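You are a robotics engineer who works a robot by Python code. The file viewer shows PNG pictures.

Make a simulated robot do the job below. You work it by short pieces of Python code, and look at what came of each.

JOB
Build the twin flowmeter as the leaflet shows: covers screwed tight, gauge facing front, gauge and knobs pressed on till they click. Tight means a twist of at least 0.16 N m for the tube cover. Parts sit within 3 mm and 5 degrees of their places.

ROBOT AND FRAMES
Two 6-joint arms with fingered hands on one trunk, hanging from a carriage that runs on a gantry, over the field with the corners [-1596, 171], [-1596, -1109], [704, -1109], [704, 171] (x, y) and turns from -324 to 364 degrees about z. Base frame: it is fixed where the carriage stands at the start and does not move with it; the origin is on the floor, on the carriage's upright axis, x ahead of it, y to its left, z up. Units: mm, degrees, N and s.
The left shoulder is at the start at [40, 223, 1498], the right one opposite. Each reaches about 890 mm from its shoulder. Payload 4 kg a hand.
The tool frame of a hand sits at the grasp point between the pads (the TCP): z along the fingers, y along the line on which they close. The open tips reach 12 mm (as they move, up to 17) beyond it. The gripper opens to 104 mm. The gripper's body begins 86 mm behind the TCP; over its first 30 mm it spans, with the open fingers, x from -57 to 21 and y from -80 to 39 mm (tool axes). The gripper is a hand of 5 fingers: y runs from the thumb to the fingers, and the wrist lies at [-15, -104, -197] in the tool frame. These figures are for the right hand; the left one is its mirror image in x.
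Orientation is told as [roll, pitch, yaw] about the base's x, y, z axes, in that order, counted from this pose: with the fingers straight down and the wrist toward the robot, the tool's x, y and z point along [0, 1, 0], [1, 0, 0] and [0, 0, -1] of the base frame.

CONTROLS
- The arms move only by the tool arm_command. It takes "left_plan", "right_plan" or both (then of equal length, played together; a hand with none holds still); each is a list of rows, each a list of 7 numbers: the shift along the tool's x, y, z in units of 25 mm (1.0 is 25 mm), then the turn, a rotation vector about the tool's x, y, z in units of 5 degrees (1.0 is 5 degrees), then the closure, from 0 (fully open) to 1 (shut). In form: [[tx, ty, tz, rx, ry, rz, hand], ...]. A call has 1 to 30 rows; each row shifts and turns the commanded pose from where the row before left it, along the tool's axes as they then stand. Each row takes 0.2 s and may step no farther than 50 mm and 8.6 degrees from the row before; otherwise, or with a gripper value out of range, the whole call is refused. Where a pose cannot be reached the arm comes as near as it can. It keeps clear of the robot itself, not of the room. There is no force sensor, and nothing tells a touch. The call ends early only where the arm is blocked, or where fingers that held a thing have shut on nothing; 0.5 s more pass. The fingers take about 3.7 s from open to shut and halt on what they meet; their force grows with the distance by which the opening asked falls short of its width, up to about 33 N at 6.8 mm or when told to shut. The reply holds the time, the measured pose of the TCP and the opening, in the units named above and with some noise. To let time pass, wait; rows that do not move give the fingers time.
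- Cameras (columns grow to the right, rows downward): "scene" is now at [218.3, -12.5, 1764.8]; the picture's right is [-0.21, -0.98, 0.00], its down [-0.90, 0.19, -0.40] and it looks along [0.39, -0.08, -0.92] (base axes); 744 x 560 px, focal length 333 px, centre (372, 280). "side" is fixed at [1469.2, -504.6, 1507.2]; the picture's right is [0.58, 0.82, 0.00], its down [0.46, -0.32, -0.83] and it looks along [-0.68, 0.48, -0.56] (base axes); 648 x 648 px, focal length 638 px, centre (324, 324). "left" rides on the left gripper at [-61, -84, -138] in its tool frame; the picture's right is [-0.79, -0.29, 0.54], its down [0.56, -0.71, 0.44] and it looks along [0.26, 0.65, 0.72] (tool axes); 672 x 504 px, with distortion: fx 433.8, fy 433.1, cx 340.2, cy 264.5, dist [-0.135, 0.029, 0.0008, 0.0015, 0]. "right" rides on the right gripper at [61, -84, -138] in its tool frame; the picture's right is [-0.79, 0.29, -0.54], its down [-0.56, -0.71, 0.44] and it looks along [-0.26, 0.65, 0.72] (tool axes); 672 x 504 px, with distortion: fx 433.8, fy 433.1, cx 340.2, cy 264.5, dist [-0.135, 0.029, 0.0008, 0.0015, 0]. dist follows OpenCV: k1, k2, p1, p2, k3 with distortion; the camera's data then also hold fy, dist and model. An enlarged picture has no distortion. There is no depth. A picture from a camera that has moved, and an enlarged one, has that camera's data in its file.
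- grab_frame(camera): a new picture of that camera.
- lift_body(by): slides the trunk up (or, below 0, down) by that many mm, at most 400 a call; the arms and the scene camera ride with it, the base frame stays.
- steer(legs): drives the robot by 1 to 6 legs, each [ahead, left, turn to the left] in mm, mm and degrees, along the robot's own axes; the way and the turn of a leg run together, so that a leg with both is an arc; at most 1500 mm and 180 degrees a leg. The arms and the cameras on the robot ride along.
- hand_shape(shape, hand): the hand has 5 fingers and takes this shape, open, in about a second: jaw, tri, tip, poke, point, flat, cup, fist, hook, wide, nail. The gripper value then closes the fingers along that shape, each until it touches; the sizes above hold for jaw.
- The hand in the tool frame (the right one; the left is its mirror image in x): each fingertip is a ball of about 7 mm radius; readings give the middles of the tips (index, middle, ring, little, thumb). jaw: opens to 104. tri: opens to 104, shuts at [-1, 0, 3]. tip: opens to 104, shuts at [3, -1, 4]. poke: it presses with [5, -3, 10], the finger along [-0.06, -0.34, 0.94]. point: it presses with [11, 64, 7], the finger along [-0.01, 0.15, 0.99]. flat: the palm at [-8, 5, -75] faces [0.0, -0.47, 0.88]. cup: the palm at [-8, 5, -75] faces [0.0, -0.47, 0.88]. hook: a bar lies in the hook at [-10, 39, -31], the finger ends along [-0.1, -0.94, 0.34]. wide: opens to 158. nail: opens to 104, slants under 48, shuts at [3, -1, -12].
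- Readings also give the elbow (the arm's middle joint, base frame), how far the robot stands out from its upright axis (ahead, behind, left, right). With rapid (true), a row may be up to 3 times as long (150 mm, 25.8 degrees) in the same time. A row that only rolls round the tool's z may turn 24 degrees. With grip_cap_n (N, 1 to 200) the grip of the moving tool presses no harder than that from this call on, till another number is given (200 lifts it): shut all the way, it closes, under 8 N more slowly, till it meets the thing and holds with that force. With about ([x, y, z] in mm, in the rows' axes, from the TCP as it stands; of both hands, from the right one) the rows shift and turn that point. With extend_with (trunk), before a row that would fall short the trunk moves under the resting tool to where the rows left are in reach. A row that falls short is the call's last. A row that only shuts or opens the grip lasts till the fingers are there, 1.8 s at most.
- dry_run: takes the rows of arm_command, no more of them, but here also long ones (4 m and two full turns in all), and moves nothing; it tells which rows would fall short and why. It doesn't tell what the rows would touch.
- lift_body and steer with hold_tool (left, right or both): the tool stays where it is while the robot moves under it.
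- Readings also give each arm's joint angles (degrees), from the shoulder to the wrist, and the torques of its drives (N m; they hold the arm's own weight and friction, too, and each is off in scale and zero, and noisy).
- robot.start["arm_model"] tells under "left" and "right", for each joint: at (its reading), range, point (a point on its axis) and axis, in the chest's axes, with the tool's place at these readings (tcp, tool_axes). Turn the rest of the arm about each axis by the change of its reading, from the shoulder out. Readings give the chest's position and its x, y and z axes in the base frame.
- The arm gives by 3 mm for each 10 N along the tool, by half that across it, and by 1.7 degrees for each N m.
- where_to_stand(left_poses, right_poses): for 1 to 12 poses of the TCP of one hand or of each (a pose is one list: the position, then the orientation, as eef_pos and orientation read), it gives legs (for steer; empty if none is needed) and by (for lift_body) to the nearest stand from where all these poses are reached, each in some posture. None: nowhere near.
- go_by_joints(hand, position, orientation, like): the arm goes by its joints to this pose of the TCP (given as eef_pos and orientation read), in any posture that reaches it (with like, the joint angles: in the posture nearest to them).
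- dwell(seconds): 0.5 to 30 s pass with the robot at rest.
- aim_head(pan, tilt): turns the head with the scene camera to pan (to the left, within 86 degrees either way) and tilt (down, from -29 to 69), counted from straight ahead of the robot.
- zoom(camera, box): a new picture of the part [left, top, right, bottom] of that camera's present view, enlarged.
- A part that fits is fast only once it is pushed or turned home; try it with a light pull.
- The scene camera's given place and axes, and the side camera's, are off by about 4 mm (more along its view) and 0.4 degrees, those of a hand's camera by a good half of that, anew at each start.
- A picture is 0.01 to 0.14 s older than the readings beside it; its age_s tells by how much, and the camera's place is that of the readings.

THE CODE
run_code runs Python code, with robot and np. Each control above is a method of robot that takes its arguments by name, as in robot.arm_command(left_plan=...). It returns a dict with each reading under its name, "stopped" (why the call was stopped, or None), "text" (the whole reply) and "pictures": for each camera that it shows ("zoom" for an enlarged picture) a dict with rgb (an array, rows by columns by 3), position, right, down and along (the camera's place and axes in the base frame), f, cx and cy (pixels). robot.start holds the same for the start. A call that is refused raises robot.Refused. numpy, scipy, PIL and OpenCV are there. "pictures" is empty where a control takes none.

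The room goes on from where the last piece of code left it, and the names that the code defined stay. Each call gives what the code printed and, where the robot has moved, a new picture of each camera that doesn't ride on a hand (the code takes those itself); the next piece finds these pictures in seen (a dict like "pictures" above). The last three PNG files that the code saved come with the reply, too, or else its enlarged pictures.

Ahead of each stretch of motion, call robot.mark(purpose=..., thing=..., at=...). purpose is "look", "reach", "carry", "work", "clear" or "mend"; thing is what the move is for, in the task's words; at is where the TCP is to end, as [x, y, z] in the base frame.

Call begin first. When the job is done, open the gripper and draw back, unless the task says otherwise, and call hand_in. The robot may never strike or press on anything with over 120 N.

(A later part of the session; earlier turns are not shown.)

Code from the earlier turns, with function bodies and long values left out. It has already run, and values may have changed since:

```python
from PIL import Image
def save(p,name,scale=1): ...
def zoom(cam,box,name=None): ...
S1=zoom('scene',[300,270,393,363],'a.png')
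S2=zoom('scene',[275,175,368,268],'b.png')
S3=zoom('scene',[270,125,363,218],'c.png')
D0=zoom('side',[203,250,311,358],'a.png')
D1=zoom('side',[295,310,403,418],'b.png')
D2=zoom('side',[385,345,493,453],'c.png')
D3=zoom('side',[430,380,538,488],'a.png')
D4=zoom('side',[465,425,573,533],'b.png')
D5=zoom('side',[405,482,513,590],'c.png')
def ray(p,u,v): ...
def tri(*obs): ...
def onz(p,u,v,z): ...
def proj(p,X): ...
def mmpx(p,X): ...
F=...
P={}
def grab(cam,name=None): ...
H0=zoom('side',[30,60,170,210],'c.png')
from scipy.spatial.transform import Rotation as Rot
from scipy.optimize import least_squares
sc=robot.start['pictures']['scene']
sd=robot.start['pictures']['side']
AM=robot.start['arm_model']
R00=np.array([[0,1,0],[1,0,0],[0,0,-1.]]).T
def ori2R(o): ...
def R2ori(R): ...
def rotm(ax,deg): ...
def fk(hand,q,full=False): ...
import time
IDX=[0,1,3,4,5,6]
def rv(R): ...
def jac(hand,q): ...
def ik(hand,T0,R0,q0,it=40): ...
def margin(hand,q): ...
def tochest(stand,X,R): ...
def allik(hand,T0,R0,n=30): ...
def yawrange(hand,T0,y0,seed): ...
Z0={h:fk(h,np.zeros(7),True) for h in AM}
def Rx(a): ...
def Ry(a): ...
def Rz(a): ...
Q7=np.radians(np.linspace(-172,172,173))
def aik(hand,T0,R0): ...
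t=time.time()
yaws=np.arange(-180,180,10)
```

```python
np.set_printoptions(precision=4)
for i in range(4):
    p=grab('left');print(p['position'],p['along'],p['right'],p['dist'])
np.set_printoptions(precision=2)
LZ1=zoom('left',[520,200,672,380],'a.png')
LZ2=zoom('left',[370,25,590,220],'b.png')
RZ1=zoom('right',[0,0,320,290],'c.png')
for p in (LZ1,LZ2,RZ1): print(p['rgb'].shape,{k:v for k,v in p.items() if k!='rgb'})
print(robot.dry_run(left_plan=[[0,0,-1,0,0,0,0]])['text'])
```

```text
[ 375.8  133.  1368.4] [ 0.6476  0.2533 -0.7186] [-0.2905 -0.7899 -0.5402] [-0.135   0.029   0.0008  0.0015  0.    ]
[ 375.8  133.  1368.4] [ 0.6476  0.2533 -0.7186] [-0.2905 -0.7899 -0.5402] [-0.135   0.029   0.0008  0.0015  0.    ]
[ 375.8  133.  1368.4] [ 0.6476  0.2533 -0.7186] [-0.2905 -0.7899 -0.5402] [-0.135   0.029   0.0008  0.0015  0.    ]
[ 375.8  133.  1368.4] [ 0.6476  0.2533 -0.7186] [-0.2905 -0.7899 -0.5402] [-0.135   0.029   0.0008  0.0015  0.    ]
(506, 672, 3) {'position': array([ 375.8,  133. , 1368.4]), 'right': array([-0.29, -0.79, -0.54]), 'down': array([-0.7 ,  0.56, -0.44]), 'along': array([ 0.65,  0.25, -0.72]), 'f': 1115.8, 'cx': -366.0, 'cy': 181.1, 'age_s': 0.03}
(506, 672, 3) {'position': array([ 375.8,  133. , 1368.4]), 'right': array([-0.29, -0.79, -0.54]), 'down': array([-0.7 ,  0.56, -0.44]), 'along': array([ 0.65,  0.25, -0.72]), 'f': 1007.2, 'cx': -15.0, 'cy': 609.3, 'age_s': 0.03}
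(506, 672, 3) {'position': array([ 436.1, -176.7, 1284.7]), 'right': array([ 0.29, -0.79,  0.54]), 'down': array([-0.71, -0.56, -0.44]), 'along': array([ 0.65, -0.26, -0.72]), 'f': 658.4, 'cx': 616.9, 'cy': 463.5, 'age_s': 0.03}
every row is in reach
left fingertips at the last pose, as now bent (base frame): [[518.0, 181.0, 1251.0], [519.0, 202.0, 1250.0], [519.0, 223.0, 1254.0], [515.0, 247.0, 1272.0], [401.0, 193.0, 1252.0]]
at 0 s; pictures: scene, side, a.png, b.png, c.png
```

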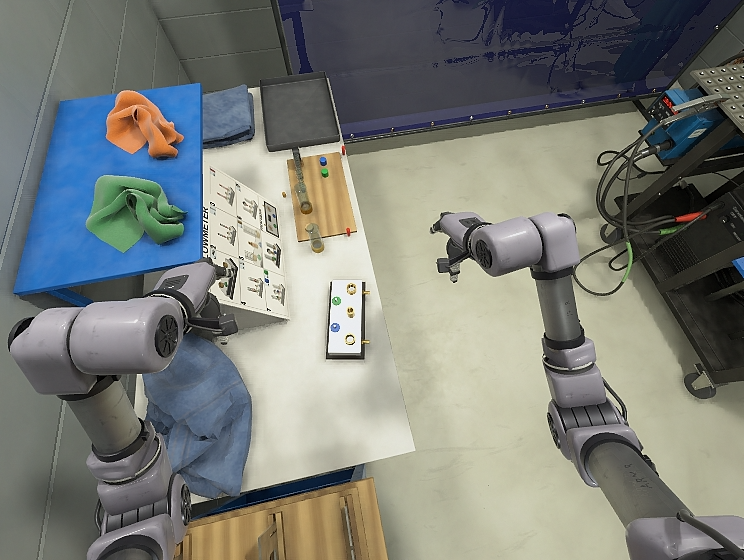

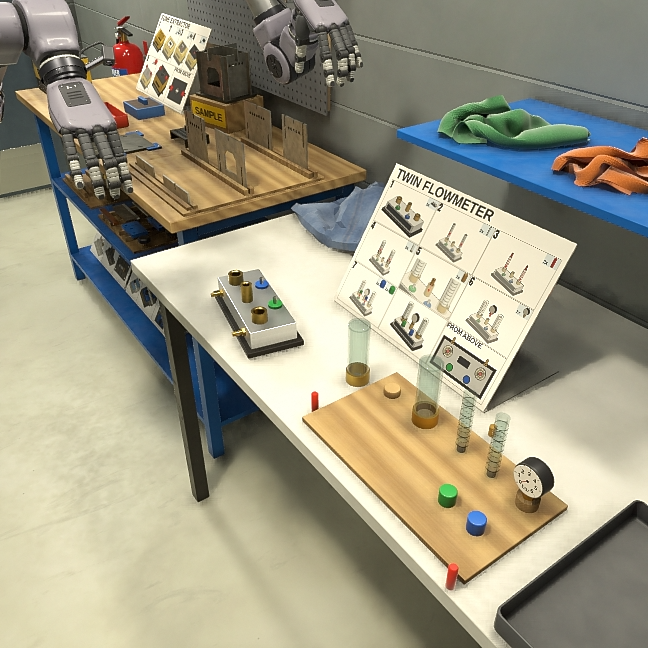

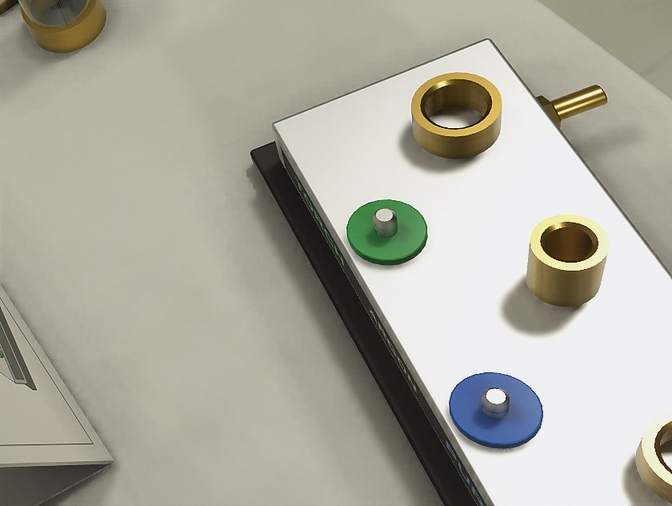

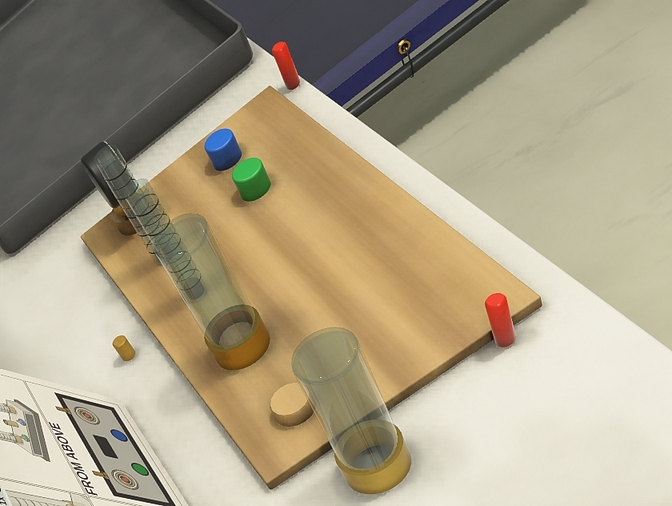

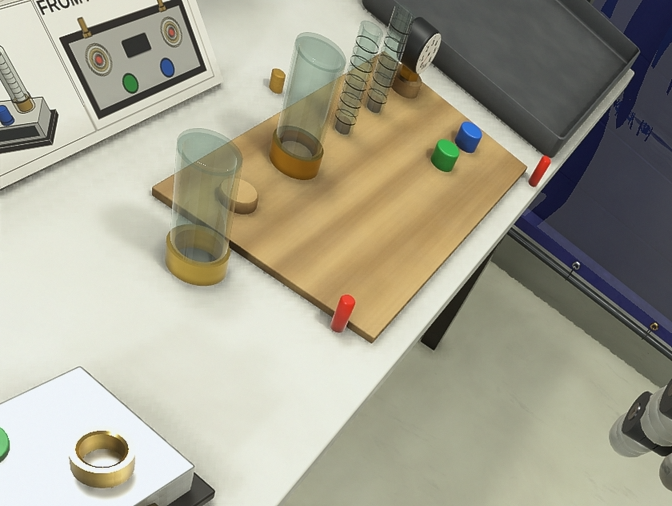

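```python
for p in (S1,S2,S3,sc): p['cam']='scene'
for p in (D0,D1,D2,D3,D4,D5,sd,H0): p['cam']='side'
for p in (LZ1,LZ2): p['cam']='left'
RZ1['cam']='right'
OBS={k:list(v) for k,v in F.items()}
def add(p,**kw):
    for k,(u,v) in kw.items(): OBS.setdefault(k,[]).append((p,u,v))
add(LZ1,sockFar=(456.5,104),sockMid=(568,244),stemG=(384.5,215.5),stemB=(495.5,396),discG=(386.5,229.5),discB=(496,408),cFR=(489,39),cFL=(273,124))
add(LZ2,float1=(497,301),float2=(279.5,46.5),cov1top=(326,354.5),knobG=(247.5,169),knobB=(219.5,139.5),snub=(120,341),bNR=(542,299),bNL=(270,483),bFR=(270,86),bFL=(80,237),peg=(290,399.5))
add(RZ1,float1=(347,301),float2=(546,159.5),cov1top=(209.5,148),cov2top=(320,51.5),knobG=(447.5,148.5),knobB=(471,130.5),snub=(278.5,72.5),bNR=(373,338),bNL=(152,188),bFR=(527,167),sockFar=(101.5,451.5),cFL=(80,366),tube1top=(371.5,29))
CAL={c:np.zeros(6) for c in ('side','scene','left','right')}
def corr(p,c=None):
    c=CAL[p['cam']] if c is None else c
    M=np.array([p['right'],p['down'],p['along']]).T
    U,_,Vt=np.linalg.svd(M);M=U@Vt
    M2=M@Rot.from_rotvec(np.radians(c[3:])).as_matrix()
    q={k:p[k] for k in ('f','cx','cy')};q.update(position=p['position']+M@c[:3],right=M2[:,0],down=M2[:,1],along=M2[:,2]);return q
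SAMEZ=[['sockFar','sockNear'],['stemG','stemB'],['discG','discB'],['cFR','cFL','cNR','cNL'],['float1','float2'],['knobG','knobB'],['bNR','bNL','bFR','bFL'],['tube1top','tube2top']]
SIG={'side':[3,3,5,.3,.3,.3],'scene':[3,3,5,.3,.3,.3],'left':[1.7,1.7,2.5,.2,.2,.2],'right':[1.7,1.7,2.5,.2,.2,.2]}
def bundle():
    keys=[k for k in OBS if len(OBS[k])>1];cams=list(CAL)
    pics={id(p):p for k in keys for p,_,_ in OBS[k]}
    x0=np.r_[np.concatenate([CAL[c] for c in cams]),np.concatenate([tri(*[(corr(p),u,v) for p,u,v in OBS[k]])[0] for k in keys])]
    def res(x):
        C={c:x[6*i:6*i+6] for i,c in enumerate(cams)};X=dict(zip(keys,x[24:].reshape(-1,3)))
        cp={i:corr(p,C[p['cam']]) for i,p in pics.items()};r=[]
        for k in keys:
            for p,u,v in OBS[k]:
                q=cp[id(p)];s=mmpx(q,X[k]);r+=list((proj(q,X[k])-[u,v])*s/np.hypot(0.7*s,0.15 if p['cam'] in('side','scene') else 0.4))
        for g in SAMEZ:
            zs=np.array([X[k][2] for k in g]);r+=list((zs-zs.mean())/0.2)
        for c in cams: r+=list(C[c]/SIG[c])
        return np.array(r)
    s=least_squares(res,x0,loss='soft_l1')
    for i,c in enumerate(cams): CAL[c]=s.x[6*i:6*i+6];print(c,CAL[c])
    for k,X in zip(keys,s.x[24:].reshape(-1,3)):
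        P[k]=X;print(k,X,tri(*[(corr(p),u,v) for p,u,v in OBS[k]])[1])
bundle()
```

```text
side [-1.44 -1.01 -4.8  -0.32 -0.01  0.02]
scene [ 0.98  0.48  0.65  0.41  0.13 -0.44]
left [ 0.29 -0.11  2.54 -0.14  0.12 -0.09]
right [-0.52 -0.42 -1.56  0.12 -0.04  0.17]
sockFar [598.63 -36.59 864.6 ] [0.28, 0.09, 0.43, 0.57]
sockNear [451.12  -4.81 864.71] [0.04, 0.04]
sockMid [524.63 -20.34 881.25] [0.27, 0.06, 0.27]
stemG [573.04  13.45 865.39] [0.07, 0.11, 0.08]
stemB [494.18  30.26 865.34] [0.12, 0.21, 0.18]
discG [572.93  13.45 850.88] [0.09, 0.02, 0.11]
discB [494.23  30.17 850.73] [0.08, 0.08, 0.13]
cFR [625.83 -72.31 844.84] [0.27, 0.09, 0.22]
cFL [644.11  14.86 844.91] [0.49, 0.18, 0.15, 0.69]
cNR [411.54 -26.5  844.82] [0.2, 0.2]
cNL [429.97  60.56 844.87] [0.05, 0.05]
float1 [819.14 -64.09 834.59] [0.68, 0.25, 0.31, 0.52]
float2 [1178.61 -109.33  834.55] [0.2, 0.07, 0.27, 0.22]
cov1top [793.82  44.32 911.45] [0.31, 0.76, 0.55, 1.33]
cov1ring [793.62  44.23 817.05] [0.18, 0.18]
cov2top [946.28  61.99 920.76] [0.09, 0.1, 0.15]
cov2ring [946.4   61.58 827.  ] [0.24, 0.24]
peg [865.53  61.73 816.5 ] [0.11, 0.44, 0.4]
knobG [1084.96  -24.9   826.42] [0.17, 0.14, 0.45, 0.62]
knobB [1140.53  -26.74  826.43] [0.37, 0.37, 0.41, 0.69]
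snub [1025.94  131.62  814.35] [0.3, 0.53, 0.43, 0.26]
tube2top [1087.15   61.9   916.81] [0.11, 0.11]
tube1top [1026.61   61.79  916.68] [0.63, 0.37, 0.47]
bNR [825.2  -93.27 803.54] [0.58, 0.39, 0.53, 0.88]
bNL [826.15 106.66 803.61] [0.87, 0.49, 1.0, 0.41]
bFR [1187.53  -93.91  803.53] [0.15, 0.48, 0.33, 0.29]
bFL [1188.    106.83  803.51] [0.55, 0.35, 0.86]
at 0 s; pictures: none, as the robot has not moved
```

```python
TG={'tube2':(1087,62,905),'tube2hi':(1087,62,1050),'float1':(819,-64,826),'float2':(1179,-109,826),'cov1':(794,44,895),'cov2':(946,62,905),'snub':(1026,132,810),'gauge':(1147,62,860),'knobB':(1140,-27,820),
'farHi':(599,-37,1075),'far':(599,-37,945),'nearHi':(451,-5,1075),'near':(451,-5,945),'mid':(525,-20,900),'stemG':(573,13,870),'stemB':(494,30,870)}
def showmap(hand,stand,names=None):
    print(hand,stand)
    for k in names or TG:
        s=''
        for yw in yaws:
            qs=[q for q in aik(hand,*tochest(stand,TG[k],ori2R([0,0,yw]))) if margin(hand,q)>4]
            a=any(q[5]<0 for q in qs);b=any(q[5]>0 for q in qs)
            s+=('|' if yw==0 else '')+('X' if a and b else 'a' if a else 'b' if b else '.')
        print('%8s'%k,s)
showmap('left',(700,-520,25,1450))
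showmap('left',(700,-480,50,1480))
showmap('right',(550,-400,100,1450))
showmap('left',(50,-330,0,1460),['farHi','far','nearHi','near','mid','stemG','stemB'])
showmap('left',(200,-480,0,1480),['farHi','far','nearHi','near','mid','stemG','stemB','cov1','float1'])
showmap('left',(600,-300,0,1460),['tube2','tube2hi','float2','cov2','snub','gauge','knobB'])
```

```text
left (700, -520, 25, 1450)
   tube2 ...............aXX|XXXaaaaaaXXXb.....
 tube2hi ...........aXXXXXX|XXaaaaaaaaXXXXaa..
  float1 a..bbbbXXXXXXXXXXX|XXXXaaaaaaXXXXaaaa
  float2 ................aX|XXaaaXXb..........
    cov1 ......bbXXXXXXXXXX|XXXaXaaaaaaaaaaaa.
    cov2 aa........aXXXXXXX|XXXaXaaaaaaaaaaaaa
    snub ..................|...aXaaa..........
   gauge ..................|..aXaaab..........
   knobB .................a|aXXaaaXXb.........
   farHi ..................|..................
     far bbXXXXbb..........|...........aaXXXXb
  nearHi ..................|..................
    near ..................|..................
     mid bbXXXXXXXbbb......|.............aXXXb
   stemG XbbbXXXXXXXXXXXXXb|........aaaaaaaXXX
   stemB bbbbbXXXXXXXXXXXbb|............aaXXXX
left (700, -480, 50, 1480)
   tube2 ..................|..................
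 tube2hi ................XX|XXa...bbbb........
  float1 XXX...aaaXXXXXXXXX|XXXXaaaaXXbbbbbbbb
  float2 ..................|..................
    cov1 XXaa...aXXXXXXXXXX|XXXXXaaaaaXXXXXXXX
    cov2 ...............aXX|XXXXaaaaXXXXXXb...
    snub ..................|..................
   gauge ..................|..................
   knobB ..................|..................
   farHi ..........XXXbb...|..........aaaaa...
     far .........bbXXXXXXX|XXXXXXaaaaaaaaaaaa
  nearHi bbbXbbbb..........|.................b
    near XbbbbbbbXXXXXXXXXX|Xb......aaaaaaaaaX
     mid aa.....bbXXXXXXXXX|XXXXXXaaaaaaaaaaaa
   stemG aaa..bbbbXXXXXXXXX|XXXXXaXaaaaaaaaaaa
   stemB aaaabbbbXXXXXXXXXX|XXXXXXaaaaaaaaaaaa
right (550, -400, 100, 1450)
   tube2 ...........aaaaaaa|aaaaXXXXaXXXXXXXa.
 tube2hi XX..............XX|XXXX..........XXXX
  float1 XXXXXXbbb....aaaXX|XXXXXaaaaaaXXXXXXX
  float2 ..........aXXXXXXX|aaaaaX.XXXXXa.....
    cov1 XXXXbb.........aaX|XXXXXaaaaaaaXXXXXX
    cov2 XXXXXbbb......aaaa|aaaaaaaXXXXXXXXXXX
    snub ..................|aaaaaaXaXXXaa.....
   gauge ...............aaa|aaaaXXaXXXXa......
   knobB ............aaaaaa|aaaaaXXXXXXXaa....
   farHi bb................|.............bbbbb
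     far XXbb..............|.............bbbXX
  nearHi ..................|..................
    near bbbbb.............|..................
     mid bbbbbb............|...............bbb
   stemG XXXXXXX...........|........b....bXXXX
   stemB bbXXbb............|...............bbb
left (50, -330, 0, 1460)
   farHi ........bbXXXXXXXa|aaaaaaXXXaa.......
     far .......aaXXXXXXXXX|aaaaaXXXXXXXXXb...
  nearHi ........XXXXXXXXaX|XXXaaaaaaa........
    near ......bXXXXXXXXXXa|aaaaaaaXXXXaa.....
     mid ..aaaXXXXXXXXXXXXX|aaaaaaXXXXXXXXaaa.
   stemG ..........aXXXXXXX|XaaaaaXXXXXXX.....
   stemB ....aaaXXXXXXXXXXX|aaaaaaaXXXXXXXaaaa
left (200, -480, 0, 1480)
   farHi ........XXXXXXXXXa|XXXXXXaaaa........
     far ....bbbXXXXXXXXXXX|aXXaaaaaaaaaaa....
  nearHi XXXXXXb...........|........XXbbXXXXXX
    near ...bbXXXXXXXXXXXXX|aaaaaaaaaaaaa.....
     mid ..bbbXXXXXXXXXXXXX|XXXaaaaaaaaaaaa...
   stemG a.......aaXXXXXXXX|XaXXaaaaaaaaaaaaaa
   stemB XbbbXXXXXXXXXXXXXX|XXXaaaaaaaaaaaaaaa
    cov1 ..................|..aaa.............
  float1 ..................|..................
left (600, -300, 0, 1460)
   tube2 ......aaXXXXXXXXXX|aaaaaaaXXXXXXXaaa.
 tube2hi ........bXXXXXXXXa|aXXaaaaaXaa.......
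  float2 .............aXXXX|aaaXXXb...........
    cov2 .....bXXXXXXXXXXXa|XXaaaaaaaXXXaa....
    snub ...........aXXXXXX|XaXaaaaaaaXaaaa...
   gauge ............aXXXXX|XaaaaaXXXXX.......
   knobB ............aXXXXX|XaaaXXXXXb........
at 0 s; pictures: none, as the robot has not moved
```

```python
ST={'r':robot.start}
CMD={h:[np.array(robot.start[h+'_eef_pos'],float),ori2R([0,0,0]),0.0] for h in ('left','right')}
def rep(r,h='left',tips=False):
    ST['r']=r
    print('t',r['clock'],'stop',r['stopped'],'| pos',r[h+'_eef_pos'],'ori',r[h+'_orientation'],'w',r[h+'_gripper_width'],'| meas-cmd',np.array(r[h+'_eef_pos'])-CMD[h][0],'| q',r[h+'_joint angles'],'tq',r[h+'_joint torques'])
    if tips: print('  tips',r[h+'_fingertips'],'base',r['robot x, y, heading'],'chest',r['chest position'],'elbow',r[h+'_elbow'])
    return r
def stand():
    r=ST['r'];c=r['chest position'];return (c[0],c[1],r['robot x, y, heading'][2],c[2])
def resync(r,hands=('left','right')):
    for h in hands:
        Rm=ori2R(r[h+'_orientation']);d=rv(Rm@CMD[h][1].T)
        CMD[h][1]=rotm([0,0,1],np.degrees(d[2]))@CMD[h][1];CMD[h][0]=np.array(r[h+'_eef_pos'],float)
def drive(x,y,hd=0):
    s=stand();d=rotm([0,0,1],s[2]).T@np.array([x-s[0],y-s[1],0]);t=hd-s[2]
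    r=robot.steer(legs=[[float(d[0]),float(d[1]),float(t if abs(t)>1.5 else 0)]]);resync(r);return rep(r,tips=True)
def path(h,wps,step=35,rstep=8.0,blend=25,ease=True):
    # wps: list of (pos, R or None, closure or None); returns poses of a smooth path through them
    Ts=[CMD[h][0]];Rs=[CMD[h][1]];Gs=[CMD[h][2]]
    for T,R,g in wps:
        Ts.append(Ts[-1] if T is None else np.array(T,float));Rs.append(Rs[-1] if R is None else R);Gs.append(Gs[-1] if g is None else g)
    ln=[max(np.linalg.norm(Ts[i+1]-Ts[i])/step,np.degrees(np.linalg.norm(rv(Rs[i+1]@Rs[i].T)))/rstep,1e-3) for i in range(len(wps))]
    cs=np.r_[0,np.cumsum(ln)];L=cs[-1]
    def at(s):
        i=min(max(np.searchsorted(cs,s)-1,0),len(ln)-1);t=(s-cs[i])/ln[i]
        return Ts[i]*(1-t)+Ts[i+1]*t,Rot.from_rotvec(rv(Rs[i+1]@Rs[i].T)*t).as_matrix()@Rs[i],Gs[i+1]
    n=1
    while True:
        w=np.ones(n)
        if ease and n>1:
            w=np.minimum(w,np.minimum((np.arange(n)+1)/2.,(n-np.arange(n))/2.5))
        if w.sum()>=L-1e-9:break
        n+=1
    out=[]
    for s in np.cumsum(w)/w.sum()*L:
        T,R,g=at(s);b=min(blend/step,s,L-s)
        if b>1e-6:T=np.mean([at(x)[0] for x in np.linspace(s-b,s+b,9)],0)
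        out.append((T,R,g))
    return out
def rows(h,ps):
    T,R,_=CMD[h];out=[]
    for T2,R2,g in ps:
        out.append([*map(float,R.T@(T2-T)/25),*map(float,np.degrees(rv(R.T@R2))/5),float(g)]);T,R=T2,R2
    return out
def check(h,ps,st=None,q=None):
    st=st or stand();q=np.array(ST['r'][h+'_joint angles'] if q is None else q);mm=999;jump=0
    for T,R,g in ps:
        qs=aik(h,*tochest(st,T,R))
        if not qs: return ('unreachable',T,R2ori(R))
        q2=min(qs,key=lambda a:np.abs(a-q).max());jump=max(jump,np.abs(q2-q).max());q=q2;mm=min(mm,margin(h,q))
    return ('ok' if jump<35 else 'jump',round(mm,1),round(float(jump),1),q.round())
def play(h,ps,tips=False,force=False,**kw):
    c=check(h,ps)
    if c[0]!='ok' and not force: raise RuntimeError(str(c))
    for i in range(0,len(ps),30):
        pp=ps[i:i+30];r=robot.arm_command(**{h+'_plan':rows(h,pp)},**kw)
        CMD[h]=[pp[-1][0].copy(),pp[-1][1].copy(),pp[-1][2]];rep(r,h,tips)
        if r['stopped']: print(r['text']);raise RuntimeError('stopped')
    return r
def move(wps,h='left',step=35,rstep=8.0,blend=25,ease=True,**kw): return play(h,path(h,wps,step,rstep,blend,ease),**kw)
def grip(g,h='left',n=1,**kw): return play(h,[(CMD[h][0],CMD[h][1],g)]*n,tips=True,**kw)
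def W(w): return float(np.clip(1-w/104.,0,1))
def Y(y): return ori2R([0,0,y])
def look(cam,X,name=None,size=None):
    p=grab(cam);p['cam']=cam;q=corr(p);uv=proj(q,X)
    Wd,Ht=p['rgb'].shape[1],p['rgb'].shape[0]
    if 'dist' in p:
        xy=(uv-[p['cx'],p['cy']])/p['f'];r2=xy@xy;uv=xy*(1-0.135*r2+0.029*r2*r2)*p['f']+[p['cx'],p['cy']]
    hh=(size or Ht/6)/2;hw=hh*Wd/Ht
    u=np.clip(uv[0],hw,Wd-hw);v=np.clip(uv[1],hh,Ht-hh)
    z=zoom(cam,[int(round(a)) for a in (u-hw,v-hh,u+hw,v+hh)],name);z['cam']=cam
    z['tool']=(np.array(ST['r']['left_eef_pos']),ori2R(ST['r']['left_orientation']));z['cmd']=(CMD['left'][0].copy(),CMD['left'][1].copy())
    return z
st=(620,-330,0,1498)
qs=aik('left',*tochest(st,(1087,62,1010),Y(45)));print(qs)
q0=np.array(AM['left']['at']);q1=[q for q in qs if q[5]<0][0]
for t in np.linspace(0,1,9):
    T,R,pts,_=fk('left',q0*(1-t)+q1*t,True);o=np.array([620,-330,1498]);print(T+o,pts[5]+o,pts[3]+o)
```

```text
[array([  1.02,   8.75,   0.  ,  98.46, -18.07, -73.73,  48.  ])]
[1080.  -137.6 1228.4] [ 975.6 -121.8 1425.6] [ 792.9  -13.  1193.3]
[1109.19 -227.78 1275.51] [ 974.18 -115.6  1414.16] [ 781.69  -18.14 1187.14]
[1117.59 -272.73 1366.84] [ 975.29 -103.78 1402.09] [ 770.18  -23.3  1181.46]
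[1129.5  -236.11 1460.2 ] [ 979.44  -87.32 1386.84] [ 758.4   -28.48 1176.3 ]
[1157.67 -129.28 1495.8 ] [ 986.14  -67.81 1366.04] [ 746.37  -33.68 1171.65]
[1188.95   -4.63 1438.9 ] [ 993.95  -47.24 1337.92] [ 734.12  -38.9  1167.53]
[1196.26   80.9  1304.82] [1000.81  -27.85 1301.66] [ 721.67  -44.13 1163.96]
[1161.71  100.17 1144.73] [1004.4   -11.83 1257.63] [ 709.06  -49.38 1160.93]
[1087.03   62.08 1010.12] [1002.56   -1.12 1207.37] [ 696.3   -54.64 1158.47]
at 0 s; pictures: none, as the robot has not moved
```

```python
robot.mark(purpose='reach',thing='flow tube',at=[1087,62,903])
r=drive(620,-330)
r=rep(robot.hand_shape(shape='tri',hand='left'),tips=True)
try:
    r=robot.go_by_joints(hand='left',position=[1087,62,1010],orientation=[0,0,45],like=[float(a) for a in q1])
    CMD['left']=[np.array([1087,62,1010.]),Y(45),0.0];rep(r,tips=True);print(r['text'])
    p=grab('left','a.png')
except robot.Refused as e: print('refused',e)
```

```text
t 3.9 stop None | pos [1071.2, -155.8, 1229.4] ori [-0.2, 0.0, -1.2] w 103.7 | meas-cmd [0. 0. 0.] | q [18.4, 15.8, 0.0, 129.5, -163.9, 109.4, -169.3] tq [11.06, 2.96, -1.06, 3.8, 0.4, -0.96, 0.06]
  tips [[-10.8, 58.5, 3.0], [9.3, 58.8, 4.4], [31.2, 58.5, -0.1], [55.3, 55.2, -19.0], [0.1, -59.2, 2.4]] base [610.0, -337.8, -1.2] chest [606.6, -340.6, 1497.5] elbow [785.2, -28.3, 1198.2]
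t 4.8 stop None | pos [1071.7, -156.1, 1229.5] ori [-0.3, 0.0, -1.2] w 103.8 | meas-cmd [ 0.5 -0.3  0.1] | q [18.3, 15.8, 0.0, 129.5, -163.9, 109.4, -169.3] tq [11.81, 2.2, -0.6, 3.63, 0.29, -0.85, 0.01]
  tips [[-10.8, 58.5, 3.0], [9.3, 58.8, 4.4], [25.7, -6.6, -48.6], [42.4, -10.0, -58.0], [0.1, -59.2, 2.4]] base [610.3, -337.9, -1.2] chest [607.0, -340.8, 1497.5] elbow [785.2, -28.3, 1198.2]
t 10.0 stop None | pos [1087.4, 61.8, 1009.5] ori [0.0, 0.0, 45.2] w 103.7 | meas-cmd [ 0.4 -0.2 -0.5] | q [2.1, 11.5, 0.0, 96.6, -16.0, -73.6, 49.6] tq [9.26, 4.21, -0.73, 5.76, -1.38, 0.52, 0.0]
  tips [[-10.8, 58.5, 3.0], [9.3, 58.8, 4.4], [26.0, -6.8, -54.2], [42.3, -9.4, -61.6], [0.3, -60.0, 1.7]] base [610.3, -337.9, -1.2] chest [607.1, -340.9, 1497.6] elbow [694.4, -51.2, 1163.0]
clock: 10.0
left_eef_pos: [1087.4, 61.8, 1009.5]
left_orientation: [0.0, 0.0, 45.2]
left_gripper_width: 103.7
left_shape: tri
left_fingertips: [[-10.8, 58.5, 3.0], [9.3, 58.8, 4.4], [26.0, -6.8, -54.2], [42.3, -9.4, -61.6], [0.3, -60.0, 1.7]]
left_joint angles: [2.1, 11.5, 0.0, 96.6, -16.0, -73.6, 49.6]
left_joint torques: [9.26, 4.21, -0.73, 5.76, -1.38, 0.52, 0.0]
left_elbow: [694.4, -51.2, 1163.0]
right_eef_pos: [1121.7, -587.4, 1147.3]
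right_orientation: [0.2, -0.1, -1.4]
right_gripper_width: 103.8
right_shape: jaw
right_fingertips: [[11.2, 57.2, 3.3], [-10.2, 59.3, 3.7], [-30.7, 58.8, 0.1], [-54.9, 54.9, -18.3], [0.5, -59.0, 2.4]]
right_joint angles: [15.2, 20.6, 0.0, 111.3, -160.9, 88.2, -172.5]
right_joint torques: [12.74, 4.09, -0.99, 5.81, 0.66, -0.82, 0.14]
right_elbow: [755.0, -687.6, 1195.8]
trunk travel left (down, up): [-671.0, 129.0]
robot x, y, heading: [610.3, -337.9, -1.2]
stands out: [596.0, 94.0, 479.0, 409.0]
chest position: [607.1, -340.9, 1497.6]
chest axes: [[0.9998, -0.02, 0.0001], [0.02, 0.9998, -0.0001], [-0.0001, 0.0001, 1.0]]
head pan, tilt: [-12.2, 66.3]
at 10 s; pictures: scene, side, a.png
```

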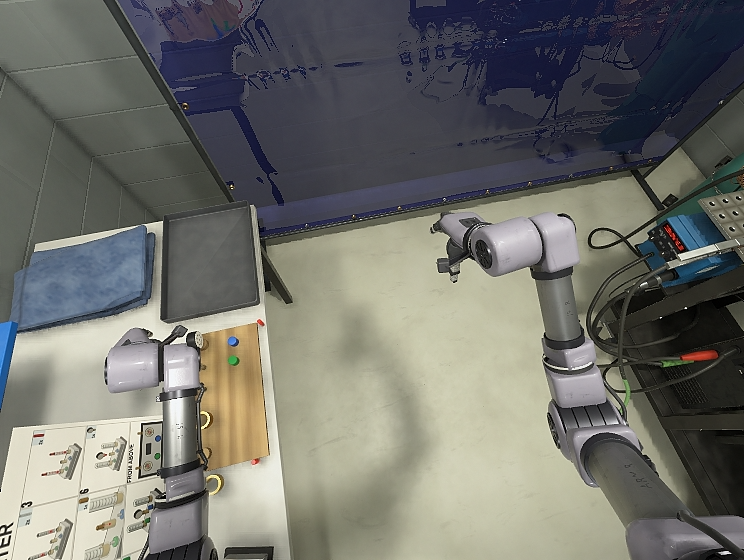

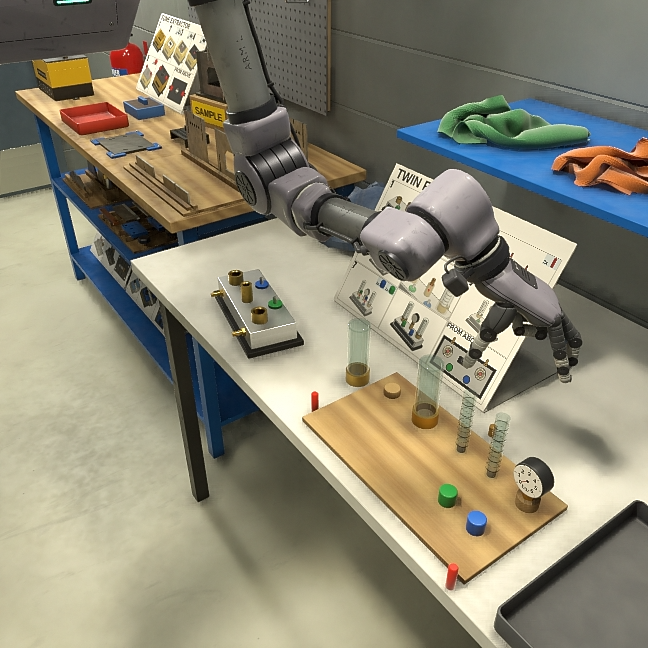

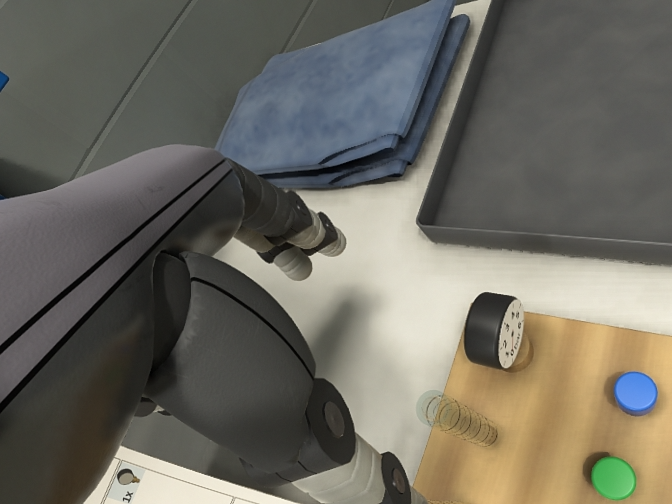

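```python
import cv2
def overlay(p,name,circles=(),pts=(),scale=1):
    q=corr(p);im=np.ascontiguousarray(p['rgb'].astype(np.uint8)).copy()
    if scale!=1: im=cv2.resize(im,None,fx=scale,fy=scale,interpolation=cv2.INTER_CUBIC)
    for X,rad in circles:
        a=np.linspace(0,2*np.pi,25)[:-1];uv=proj(q,np.array(X)+rad*np.c_[np.cos(a),np.sin(a),0*a])*scale
        for u,v in uv: cv2.circle(im,(int((u-.5)*16),int((v-.5)*16)),14,(255,0,255),-1,cv2.LINE_AA,4)
    for X in pts:
        u,v=proj(q,X)*scale;cv2.drawMarker(im,(int(u),int(v)),(0,255,255),cv2.MARKER_CROSS,12,1)
    Image.fromarray(im).save(name)
def tipsW(h='left'):
    r=ST['r'];return np.array(r[h+'_eef_pos'])+np.array(r[h+'_fingertips'])@ori2R(r[h+'_orientation']).T
A1=look('left',(1095,20,850),size=210)
overlay(A1,'a.png',[(P['tube2top'],10),(P['knobG'],12),(P['knobB'],12)])
A2=look('side',(1087,62,1000),size=130)
overlay(A2,'b.png',[(P['tube2top'],10)],tipsW())
A3=look('left',P['tube2top']-[0,0,30],'c.png',size=90)
print(proj(corr(A3),P['tube2top']),proj(corr(A1),P['knobG']),proj(corr(A1),P['knobB']),proj(corr(A2),tipsW()))
```

```text
[229.86 192.45] [520.98 405.35] [562.16 205.16] [[572.43 356.12]
 [561.5  311.66]
 [332.19  62.66]
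 [321.62   2.83]
 [ 92.45 278.  ]]
at 10 s; pictures: a.png, b.png, c.png
```

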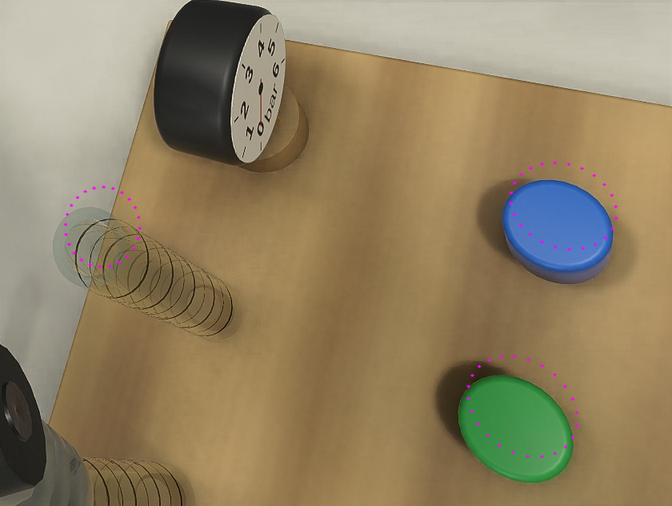

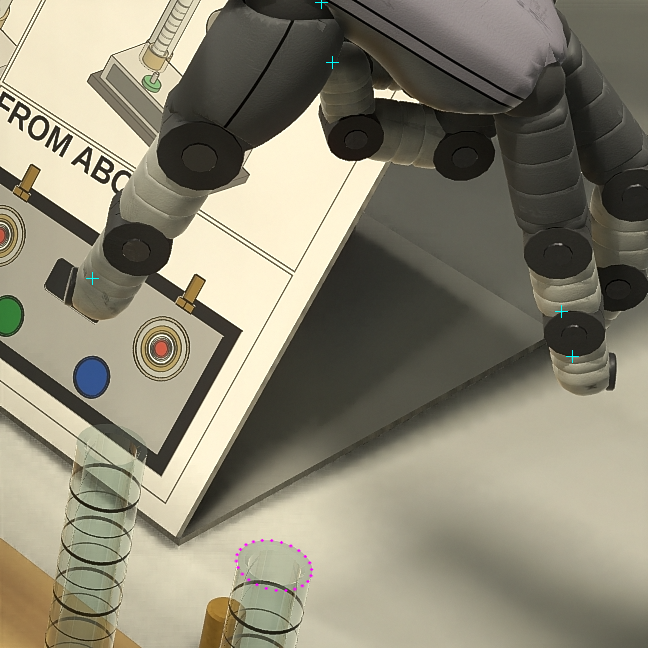

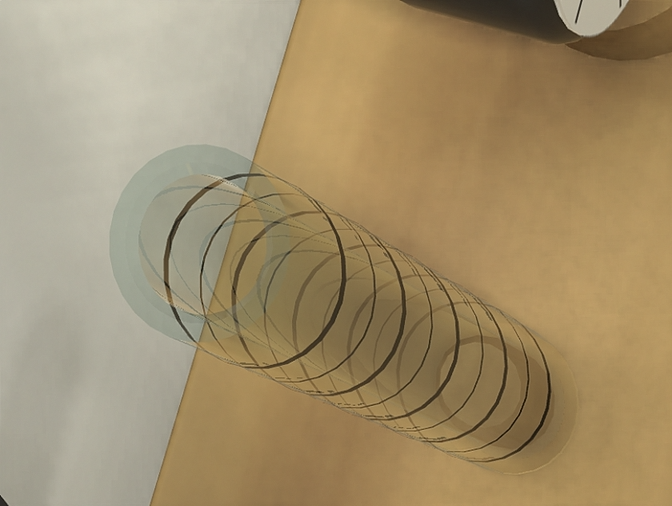

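```python
add(A1,knobG=(515,427),knobB=(557.5,225))
add(A3,tube2top=(201,245))
KNOWN=[(A2,581,368,tipsW()[0]),(A2,99,294,tipsW()[4])]
A1['stand']=A3['stand']=A2['stand']=1
def bundle(ssig=0.3,show=True):
    keys=[k for k in OBS if len(OBS[k])>1];cams=list(CAL)
    pics={id(p):p for k in keys for p,_,_ in OBS[k]};pics.update({id(o[0]):o[0] for o in KNOWN})
    sts=sorted({p['stand'] for p in pics.values() if 'stand' in p});n=24+6*len(sts)
    x0=np.r_[np.concatenate([CAL[c] for c in cams]),np.zeros(6*len(sts)),np.concatenate([tri(*[(corr(p),u,v) for p,u,v in OBS[k]])[0] for k in keys])]
    def cps(x):
        C={c:x[6*i:6*i+6] for i,c in enumerate(cams)};O=dict(zip(sts,x[24:n].reshape(-1,6)));cp={}
        for i,p in pics.items():
            mv='stand' in p and p['cam']!='side'
            cp[i]=corr(p,C[p['cam']]+(np.r_[0,0,0,O[p['stand']][3:]] if mv else 0))
            if mv: cp[i]['position']=cp[i]['position']+O[p['stand']][:3]
        return C,O,cp
    def res(x):
        C,O,cp=cps(x);X=dict(zip(keys,x[n:].reshape(-1,3)));r=[]
        for k in keys:
            for p,u,v in OBS[k]:
                q=cp[id(p)];s=mmpx(q,X[k]);r+=list((proj(q,X[k])-[u,v])*s/np.hypot(0.7*s,0.15))
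        for p,u,v,Xk in KNOWN:
            q=cp[id(p)];r+=list((proj(q,Xk+O[p['stand']][:3])-[u,v])*mmpx(q,Xk)/1.0)
        for g in SAMEZ:
            zs=np.array([X[k][2] for k in g]);r+=list((zs-zs.mean())/0.2)
        for c in cams: r+=list(C[c]/SIG[c])
        for s in sts: r+=list(O[s]/[ssig,ssig,.3,.1,.1,.1])
        return np.array(r)
    s=least_squares(res,x0);C,O,cp=cps(s.x);print('cost',s.cost,O)
    for c in cams: CAL[c]=C[c];print(c,CAL[c])
    for k,X in zip(keys,s.x[n:].reshape(-1,3)):
        P[k]=X
        if show: print(k,X,tri(*[(cp[id(p)],u,v) for p,u,v in OBS[k]])[1])
bundle(5,False);print(P['tube2top'],P['sockFar'],P['bNR'])
bundle(0.3)
```

```text
cost 51.8648803556748 {1: array([ 3.35, -1.82, -0.06,  0.03, -0.03, -0.01])}
side [-2.24 -2.66 -3.36 -0.35  0.01  0.05]
scene [ 0.61 -0.84  2.29  0.42  0.16 -0.43]
left [ 0.73 -1.63  3.29 -0.11  0.12 -0.09]
right [-0.81 -0.81 -0.48  0.16  0.01  0.24]
[1086.36   61.16  918.41] [599.38 -37.14 866.5 ] [825.28 -93.76 805.64]
cost 53.57112342882535 {1: array([ 0.05, -0.08, -0.03,  0.06,  0.01, -0.03])}
side [-1.79 -4.2   0.62 -0.33 -0.06 -0.01]
scene [ 1.1  -1.1   3.83  0.4   0.13 -0.51]
left [ 1.43 -2.27  2.8  -0.18  0.09 -0.13]
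right [-0.91 -0.97 -0.58  0.21 -0.04  0.19]
sockFar [598.58 -37.16 868.22] [0.31, 0.08, 0.46, 0.64]
sockNear [452.06  -5.7  868.33] [0.04, 0.04]
sockMid [525.03 -20.97 884.69] [0.25, 0.07, 0.26]
stemG [573.17  12.57 869.01] [0.07, 0.12, 0.06]
stemB [494.89  29.2  868.97] [0.15, 0.21, 0.19]
discG [573.12  12.54 854.61] [0.11, 0.03, 0.12]
discB [494.82  29.09 854.44] [0.05, 0.08, 0.11]
cFR [625.62 -72.53 848.55] [0.26, 0.07, 0.23]
cFL [643.92  13.9  848.66] [0.49, 0.2, 0.14, 0.68]
cNR [412.78 -27.29 848.56] [0.19, 0.19]
cNL [430.99  59.23 848.6 ] [0.04, 0.04]
float1 [817.63 -64.25 838.32] [0.78, 0.23, 0.25, 0.67]
float2 [1174.85 -108.79  838.28] [0.21, 0.09, 0.29, 0.29]
cov1top [792.46  43.54 914.94] [0.22, 0.68, 0.53, 1.11]
cov1ring [792.24  43.35 820.94] [0.18, 0.18]
cov2top [943.84  61.19 923.92] [0.04, 0.02, 0.03]
cov2ring [944.    60.74 830.81] [0.25, 0.25]
peg [863.67  60.86 820.41] [0.11, 0.43, 0.39]
knobG [1081.78  -25.    830.2 ] [0.18, 0.14, 0.47, 0.71, 0.16]
knobB [1136.87  -26.87  830.19] [0.37, 0.37, 0.41, 0.73, 0.05]
snub [1022.93  130.42  818.24] [0.25, 0.48, 0.41, 0.26]
tube2top [1083.65   61.47  919.85] [0.19, 0.15, 0.2]
tube1top [1023.49   61.21  919.67] [0.56, 0.43, 0.43]
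bNR [823.73 -93.23 807.5 ] [0.52, 0.35, 0.46, 0.74]
bNL [824.5  105.21 807.57] [0.89, 0.52, 0.98, 0.46]
bFR [1183.7   -93.44  807.47] [0.12, 0.51, 0.33, 0.27]
bFL [1184.    106.04  807.44] [0.57, 0.31, 0.85]
at 10 s; pictures: none, as the robot has not moved
```

```python
R=Y(45);T=np.r_[P['tube2top'][:2],906]-R@[1,0.7,0]
r=move([(T+[0,0,50],R,W(44)),(T,R,W(44))],step=14,tips=True,grip_cap_n=14)
B1=look('left',P['tube2top']-[0,0,10],size=230);overlay(B1,'a.png',[(P['tube2top'],10)],tipsW())
B2=look('side',P['tube2top']-[0,0,10]);overlay(B2,'b.png',[(P['tube2top'],10)],tipsW())
print(proj(corr(B1),P['tube2top']),proj(corr(B1),tipsW()),proj(corr(B2),tipsW()))
```

```text
t 12.1 stop None | pos [1084.3, 59.8, 906.8] ori [0.2, 0.0, 45.1] w 43.1 | meas-cmd [ 0.44 -0.46  0.8 ] | q [2.5, 8.7, 0.0, 76.6, -21.9, -55.1, 56.6] tq [9.01, 4.82, -0.6, 6.06, -1.24, 0.39, 0.1]
  tips [[-7.6, 28.1, 3.8], [9.6, 29.4, 4.2], [26.0, -6.8, -54.2], [42.3, -9.4, -61.6], [0.0, -28.4, 2.8]] base [610.3, -337.9, -1.2] chest [607.0, -340.8, 1497.6] elbow [698.1, -66.7, 1160.4]
[306.69 226.81] [[353.78 115.15]
 [288.52 154.58]
 [ 25.45 274.41]
 [-96.29 334.29]
 [414.59 396.1 ]] [[445.38 387.7 ]
 [444.53 336.89]
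 [317.92  76.9 ]
 [307.12   4.93]
 [188.33 331.97]]
at 12 s; pictures: scene, side, a.png, b.png
```

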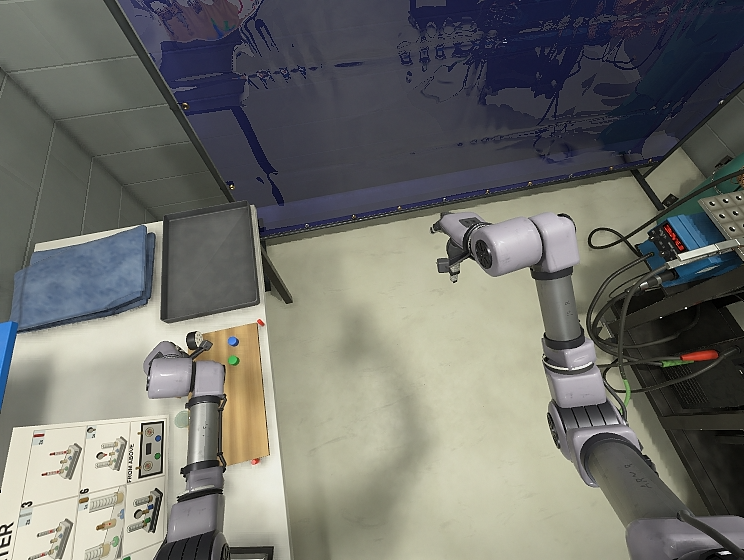

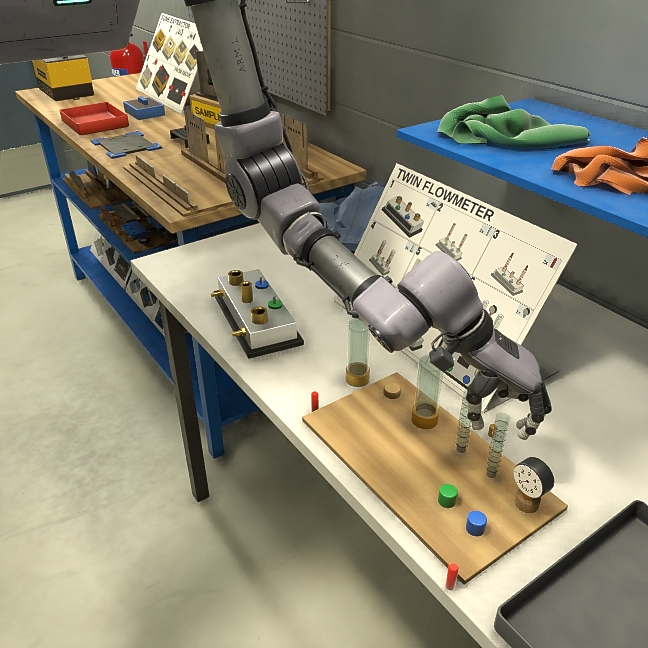

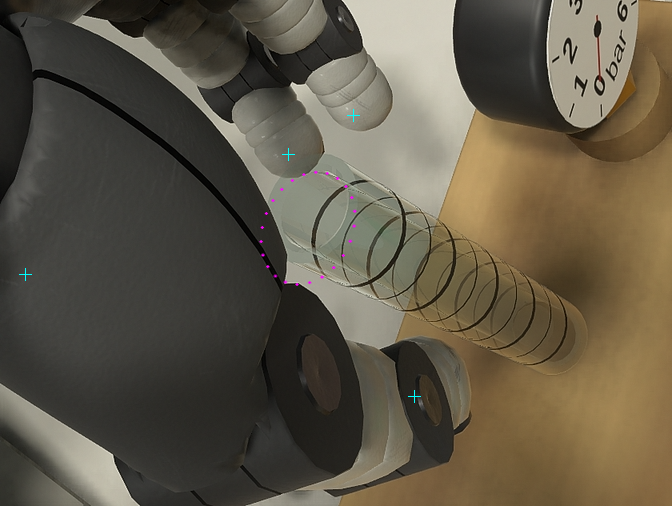

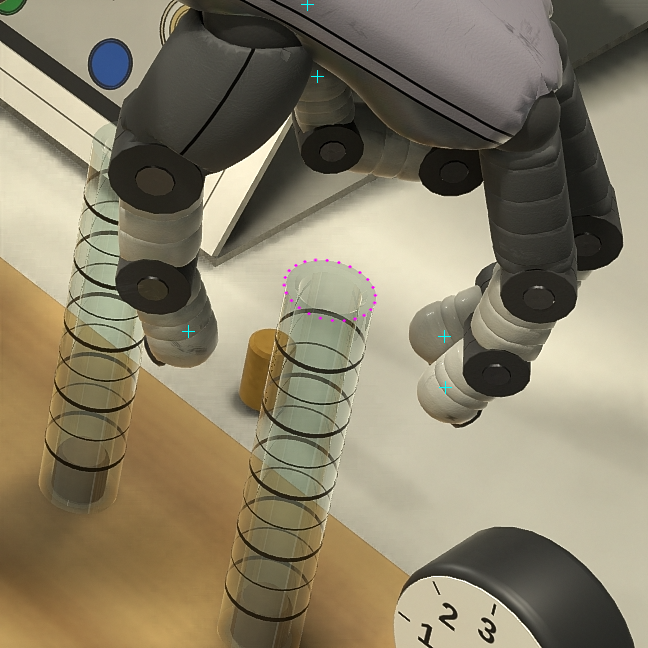

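```python
B1['stand']=B2['stand']=2
add(B1,tube2top=(316,207))
r=ST['r'];nom=np.array([[-7.8,28.4,3.8],[9.7,29.0,4.1],[0,-28.8,2.8]]);tw=np.array(r['left_eef_pos'])+nom@ori2R(r['left_orientation']).T
KNOWN+=[(B1,356,96,tw[0]),(B1,288,143,tw[1]),(B2,448,394,tw[0]),(B2,440,333,tw[1]),(B2,183,333,tw[2])]
bundle(0.3)
overlay(B1,'a.png',[(P['tube2top'],10),(P['tube2top']*[1,1,0]+[0,0,P['bNR'][2]],10)],tw)
overlay(B2,'b.png',[(P['tube2top'],10)],tw)
overlay(A3,'c.png',[(P['tube2top'],10),(P['tube2top']*[1,1,0]+[0,0,P['bNR'][2]],10)])
```

```text
cost 72.67862618381065 {1: array([ 0.59, -0.13,  0.  ,  0.31,  0.1 , -0.08]), 2: array([-0.58,  0.13, -0.07, -0.23, -0.08,  0.01])}
side [-2.27 -4.2  -0.58 -0.32 -0.03  0.02]
scene [ 0.41  0.08  1.98  0.43  0.17 -0.47]
left [ 0.36 -0.13  2.56 -0.07  0.19 -0.22]
right [-1.13 -0.58 -1.84  0.18  0.    0.21]
sockFar [597.85 -36.92 868.04] [0.3, 0.07, 0.44, 0.62]
sockNear [451.07  -5.3  868.15] [0.05, 0.05]
sockMid [524.16 -20.61 884.52] [0.27, 0.1, 0.29]
stemG [572.39  12.93 868.81] [0.08, 0.13, 0.09]
stemB [493.99  29.64 868.78] [0.14, 0.23, 0.2]
discG [572.34  12.88 854.4 ] [0.09, 0.03, 0.1]
discB [493.93  29.5  854.24] [0.06, 0.07, 0.11]
cFR [624.93 -72.4  848.36] [0.25, 0.08, 0.21]
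cFL [643.29  14.17 848.45] [0.48, 0.21, 0.16, 0.71]
cNR [411.71 -26.91 848.36] [0.18, 0.18]
cNL [430.01  59.73 848.41] [0.05, 0.05]
float1 [817.31 -64.27 838.2 ] [0.74, 0.24, 0.24, 0.69]
float2 [1175.12 -109.18  838.21] [0.16, 0.13, 0.44, 0.4]
cov1top [792.1   43.81 914.78] [0.17, 0.67, 0.49, 1.14]
cov1ring [791.91  43.54 820.71] [0.19, 0.19]
cov2top [943.79  61.32 923.84] [0.04, 0.03, 0.01]
cov2ring [943.95  60.83 830.61] [0.25, 0.25]
peg [863.46  61.02 820.16] [0.1, 0.38, 0.32]
knobG [1081.99  -25.16  830.09] [0.18, 0.16, 0.53, 0.76, 0.24]
knobB [1137.16  -27.14  830.11] [0.32, 0.36, 0.42, 0.8, 0.15]
snub [1023.03  130.57  817.98] [0.33, 0.45, 0.48, 0.32]
tube2top [1083.83   61.38  919.76] [0.13, 0.16, 0.39, 0.23]
tube1top [1023.58   61.27  919.58] [0.55, 0.4, 0.43]
bNR [823.42 -93.33 807.33] [0.56, 0.4, 0.41, 0.7]
bNL [824.24 105.44 807.36] [0.91, 0.58, 1.11, 0.46]
bFR [1183.98  -93.81  807.33] [0.16, 0.52, 0.39, 0.15]
bFL [1184.35  105.98  807.26] [0.56, 0.31, 0.83]
at 12 s; pictures: a.png, b.png, c.png
```

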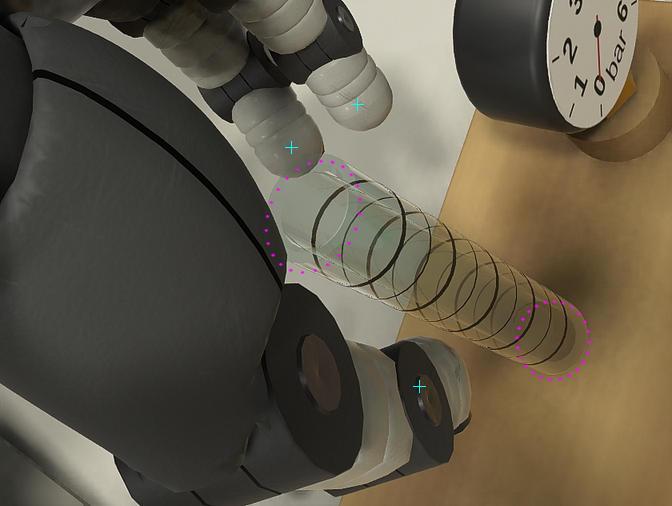

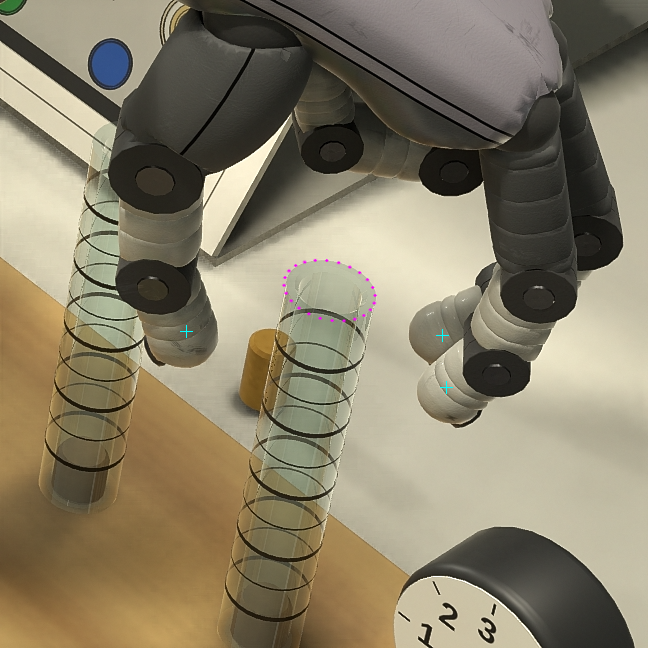

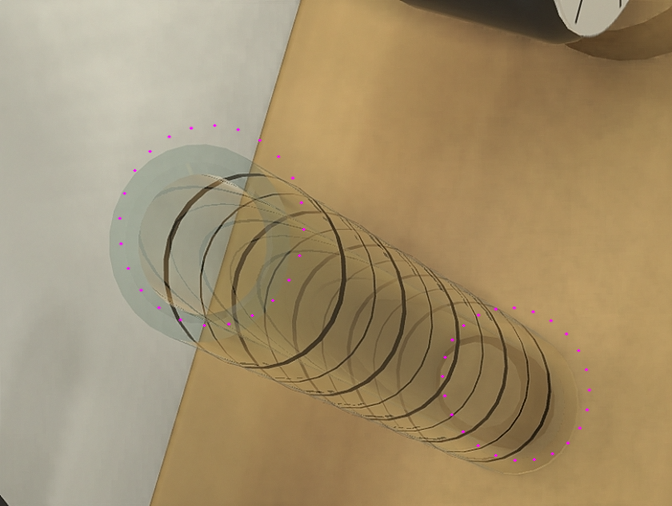

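```python
LZ1['tool']=(np.array(robot.start['left_eef_pos']),ori2R(robot.start['left_orientation']))
Ms=[]
for p in (LZ1,A3,B1):
    T,R=p['tool'];M=R.T@np.array([p['right'],p['down'],p['along']]).T;Ms.append(M)
    print(R.T@(p['position']-T),np.degrees(Rot.from_matrix(Ms[0].T@M).as_rotvec()),p['age_s'],p['f'],p['cx'],p['cy'],p['rgb'].shape)
r=ST['r'];T,R=fk('left',r['left_joint angles']);C=np.array(r['chest axes']).T
print(C@T+r['chest position'],R2ori(C@R),r['left_eef_pos'],r['left_orientation'])
B3=look('left',(1100,10,850),size=330);overlay(B3,'a.png',[(P['tube2top'],10),(P['knobG'],12),(P['knobB'],12)],[P['bFR'],P['bFL'],P['float2']])
B4=look('left',P['tube2top']+[8,8,-10],size=130);overlay(B4,'b.png',[(P['tube2top'],10)],tw)
p=grab('left','c.png')
print(proj(corr(B4),P['tube2top']),proj(corr(B4),tw))
```

```text
[ -60.23  -84.2  -139.39] [ 0.  0. -0.] 0.03 1115.8 -366.0 181.1 (506, 672, 3)
[ -58.89  -84.28 -139.2 ] [-0.13 -0.05 -0.  ] 0.028 2230.6 -286.9 -511.7 (506, 672, 3)
[ -60.89  -82.7  -139.61] [-0.01  0.1  -0.02] 0.037 903.0 345.3 38.1 (506, 672, 3)
[1084.63   59.02  906.34] [ 0.05  0.04 45.07] [1084.3, 59.8, 906.8] [0.2, 0.0, 45.1]
[311.87 310.23] [[394.95 108.79]
 [274.86 186.75]
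 [507.92 623.02]]
at 12 s; pictures: a.png, b.png, c.png
```

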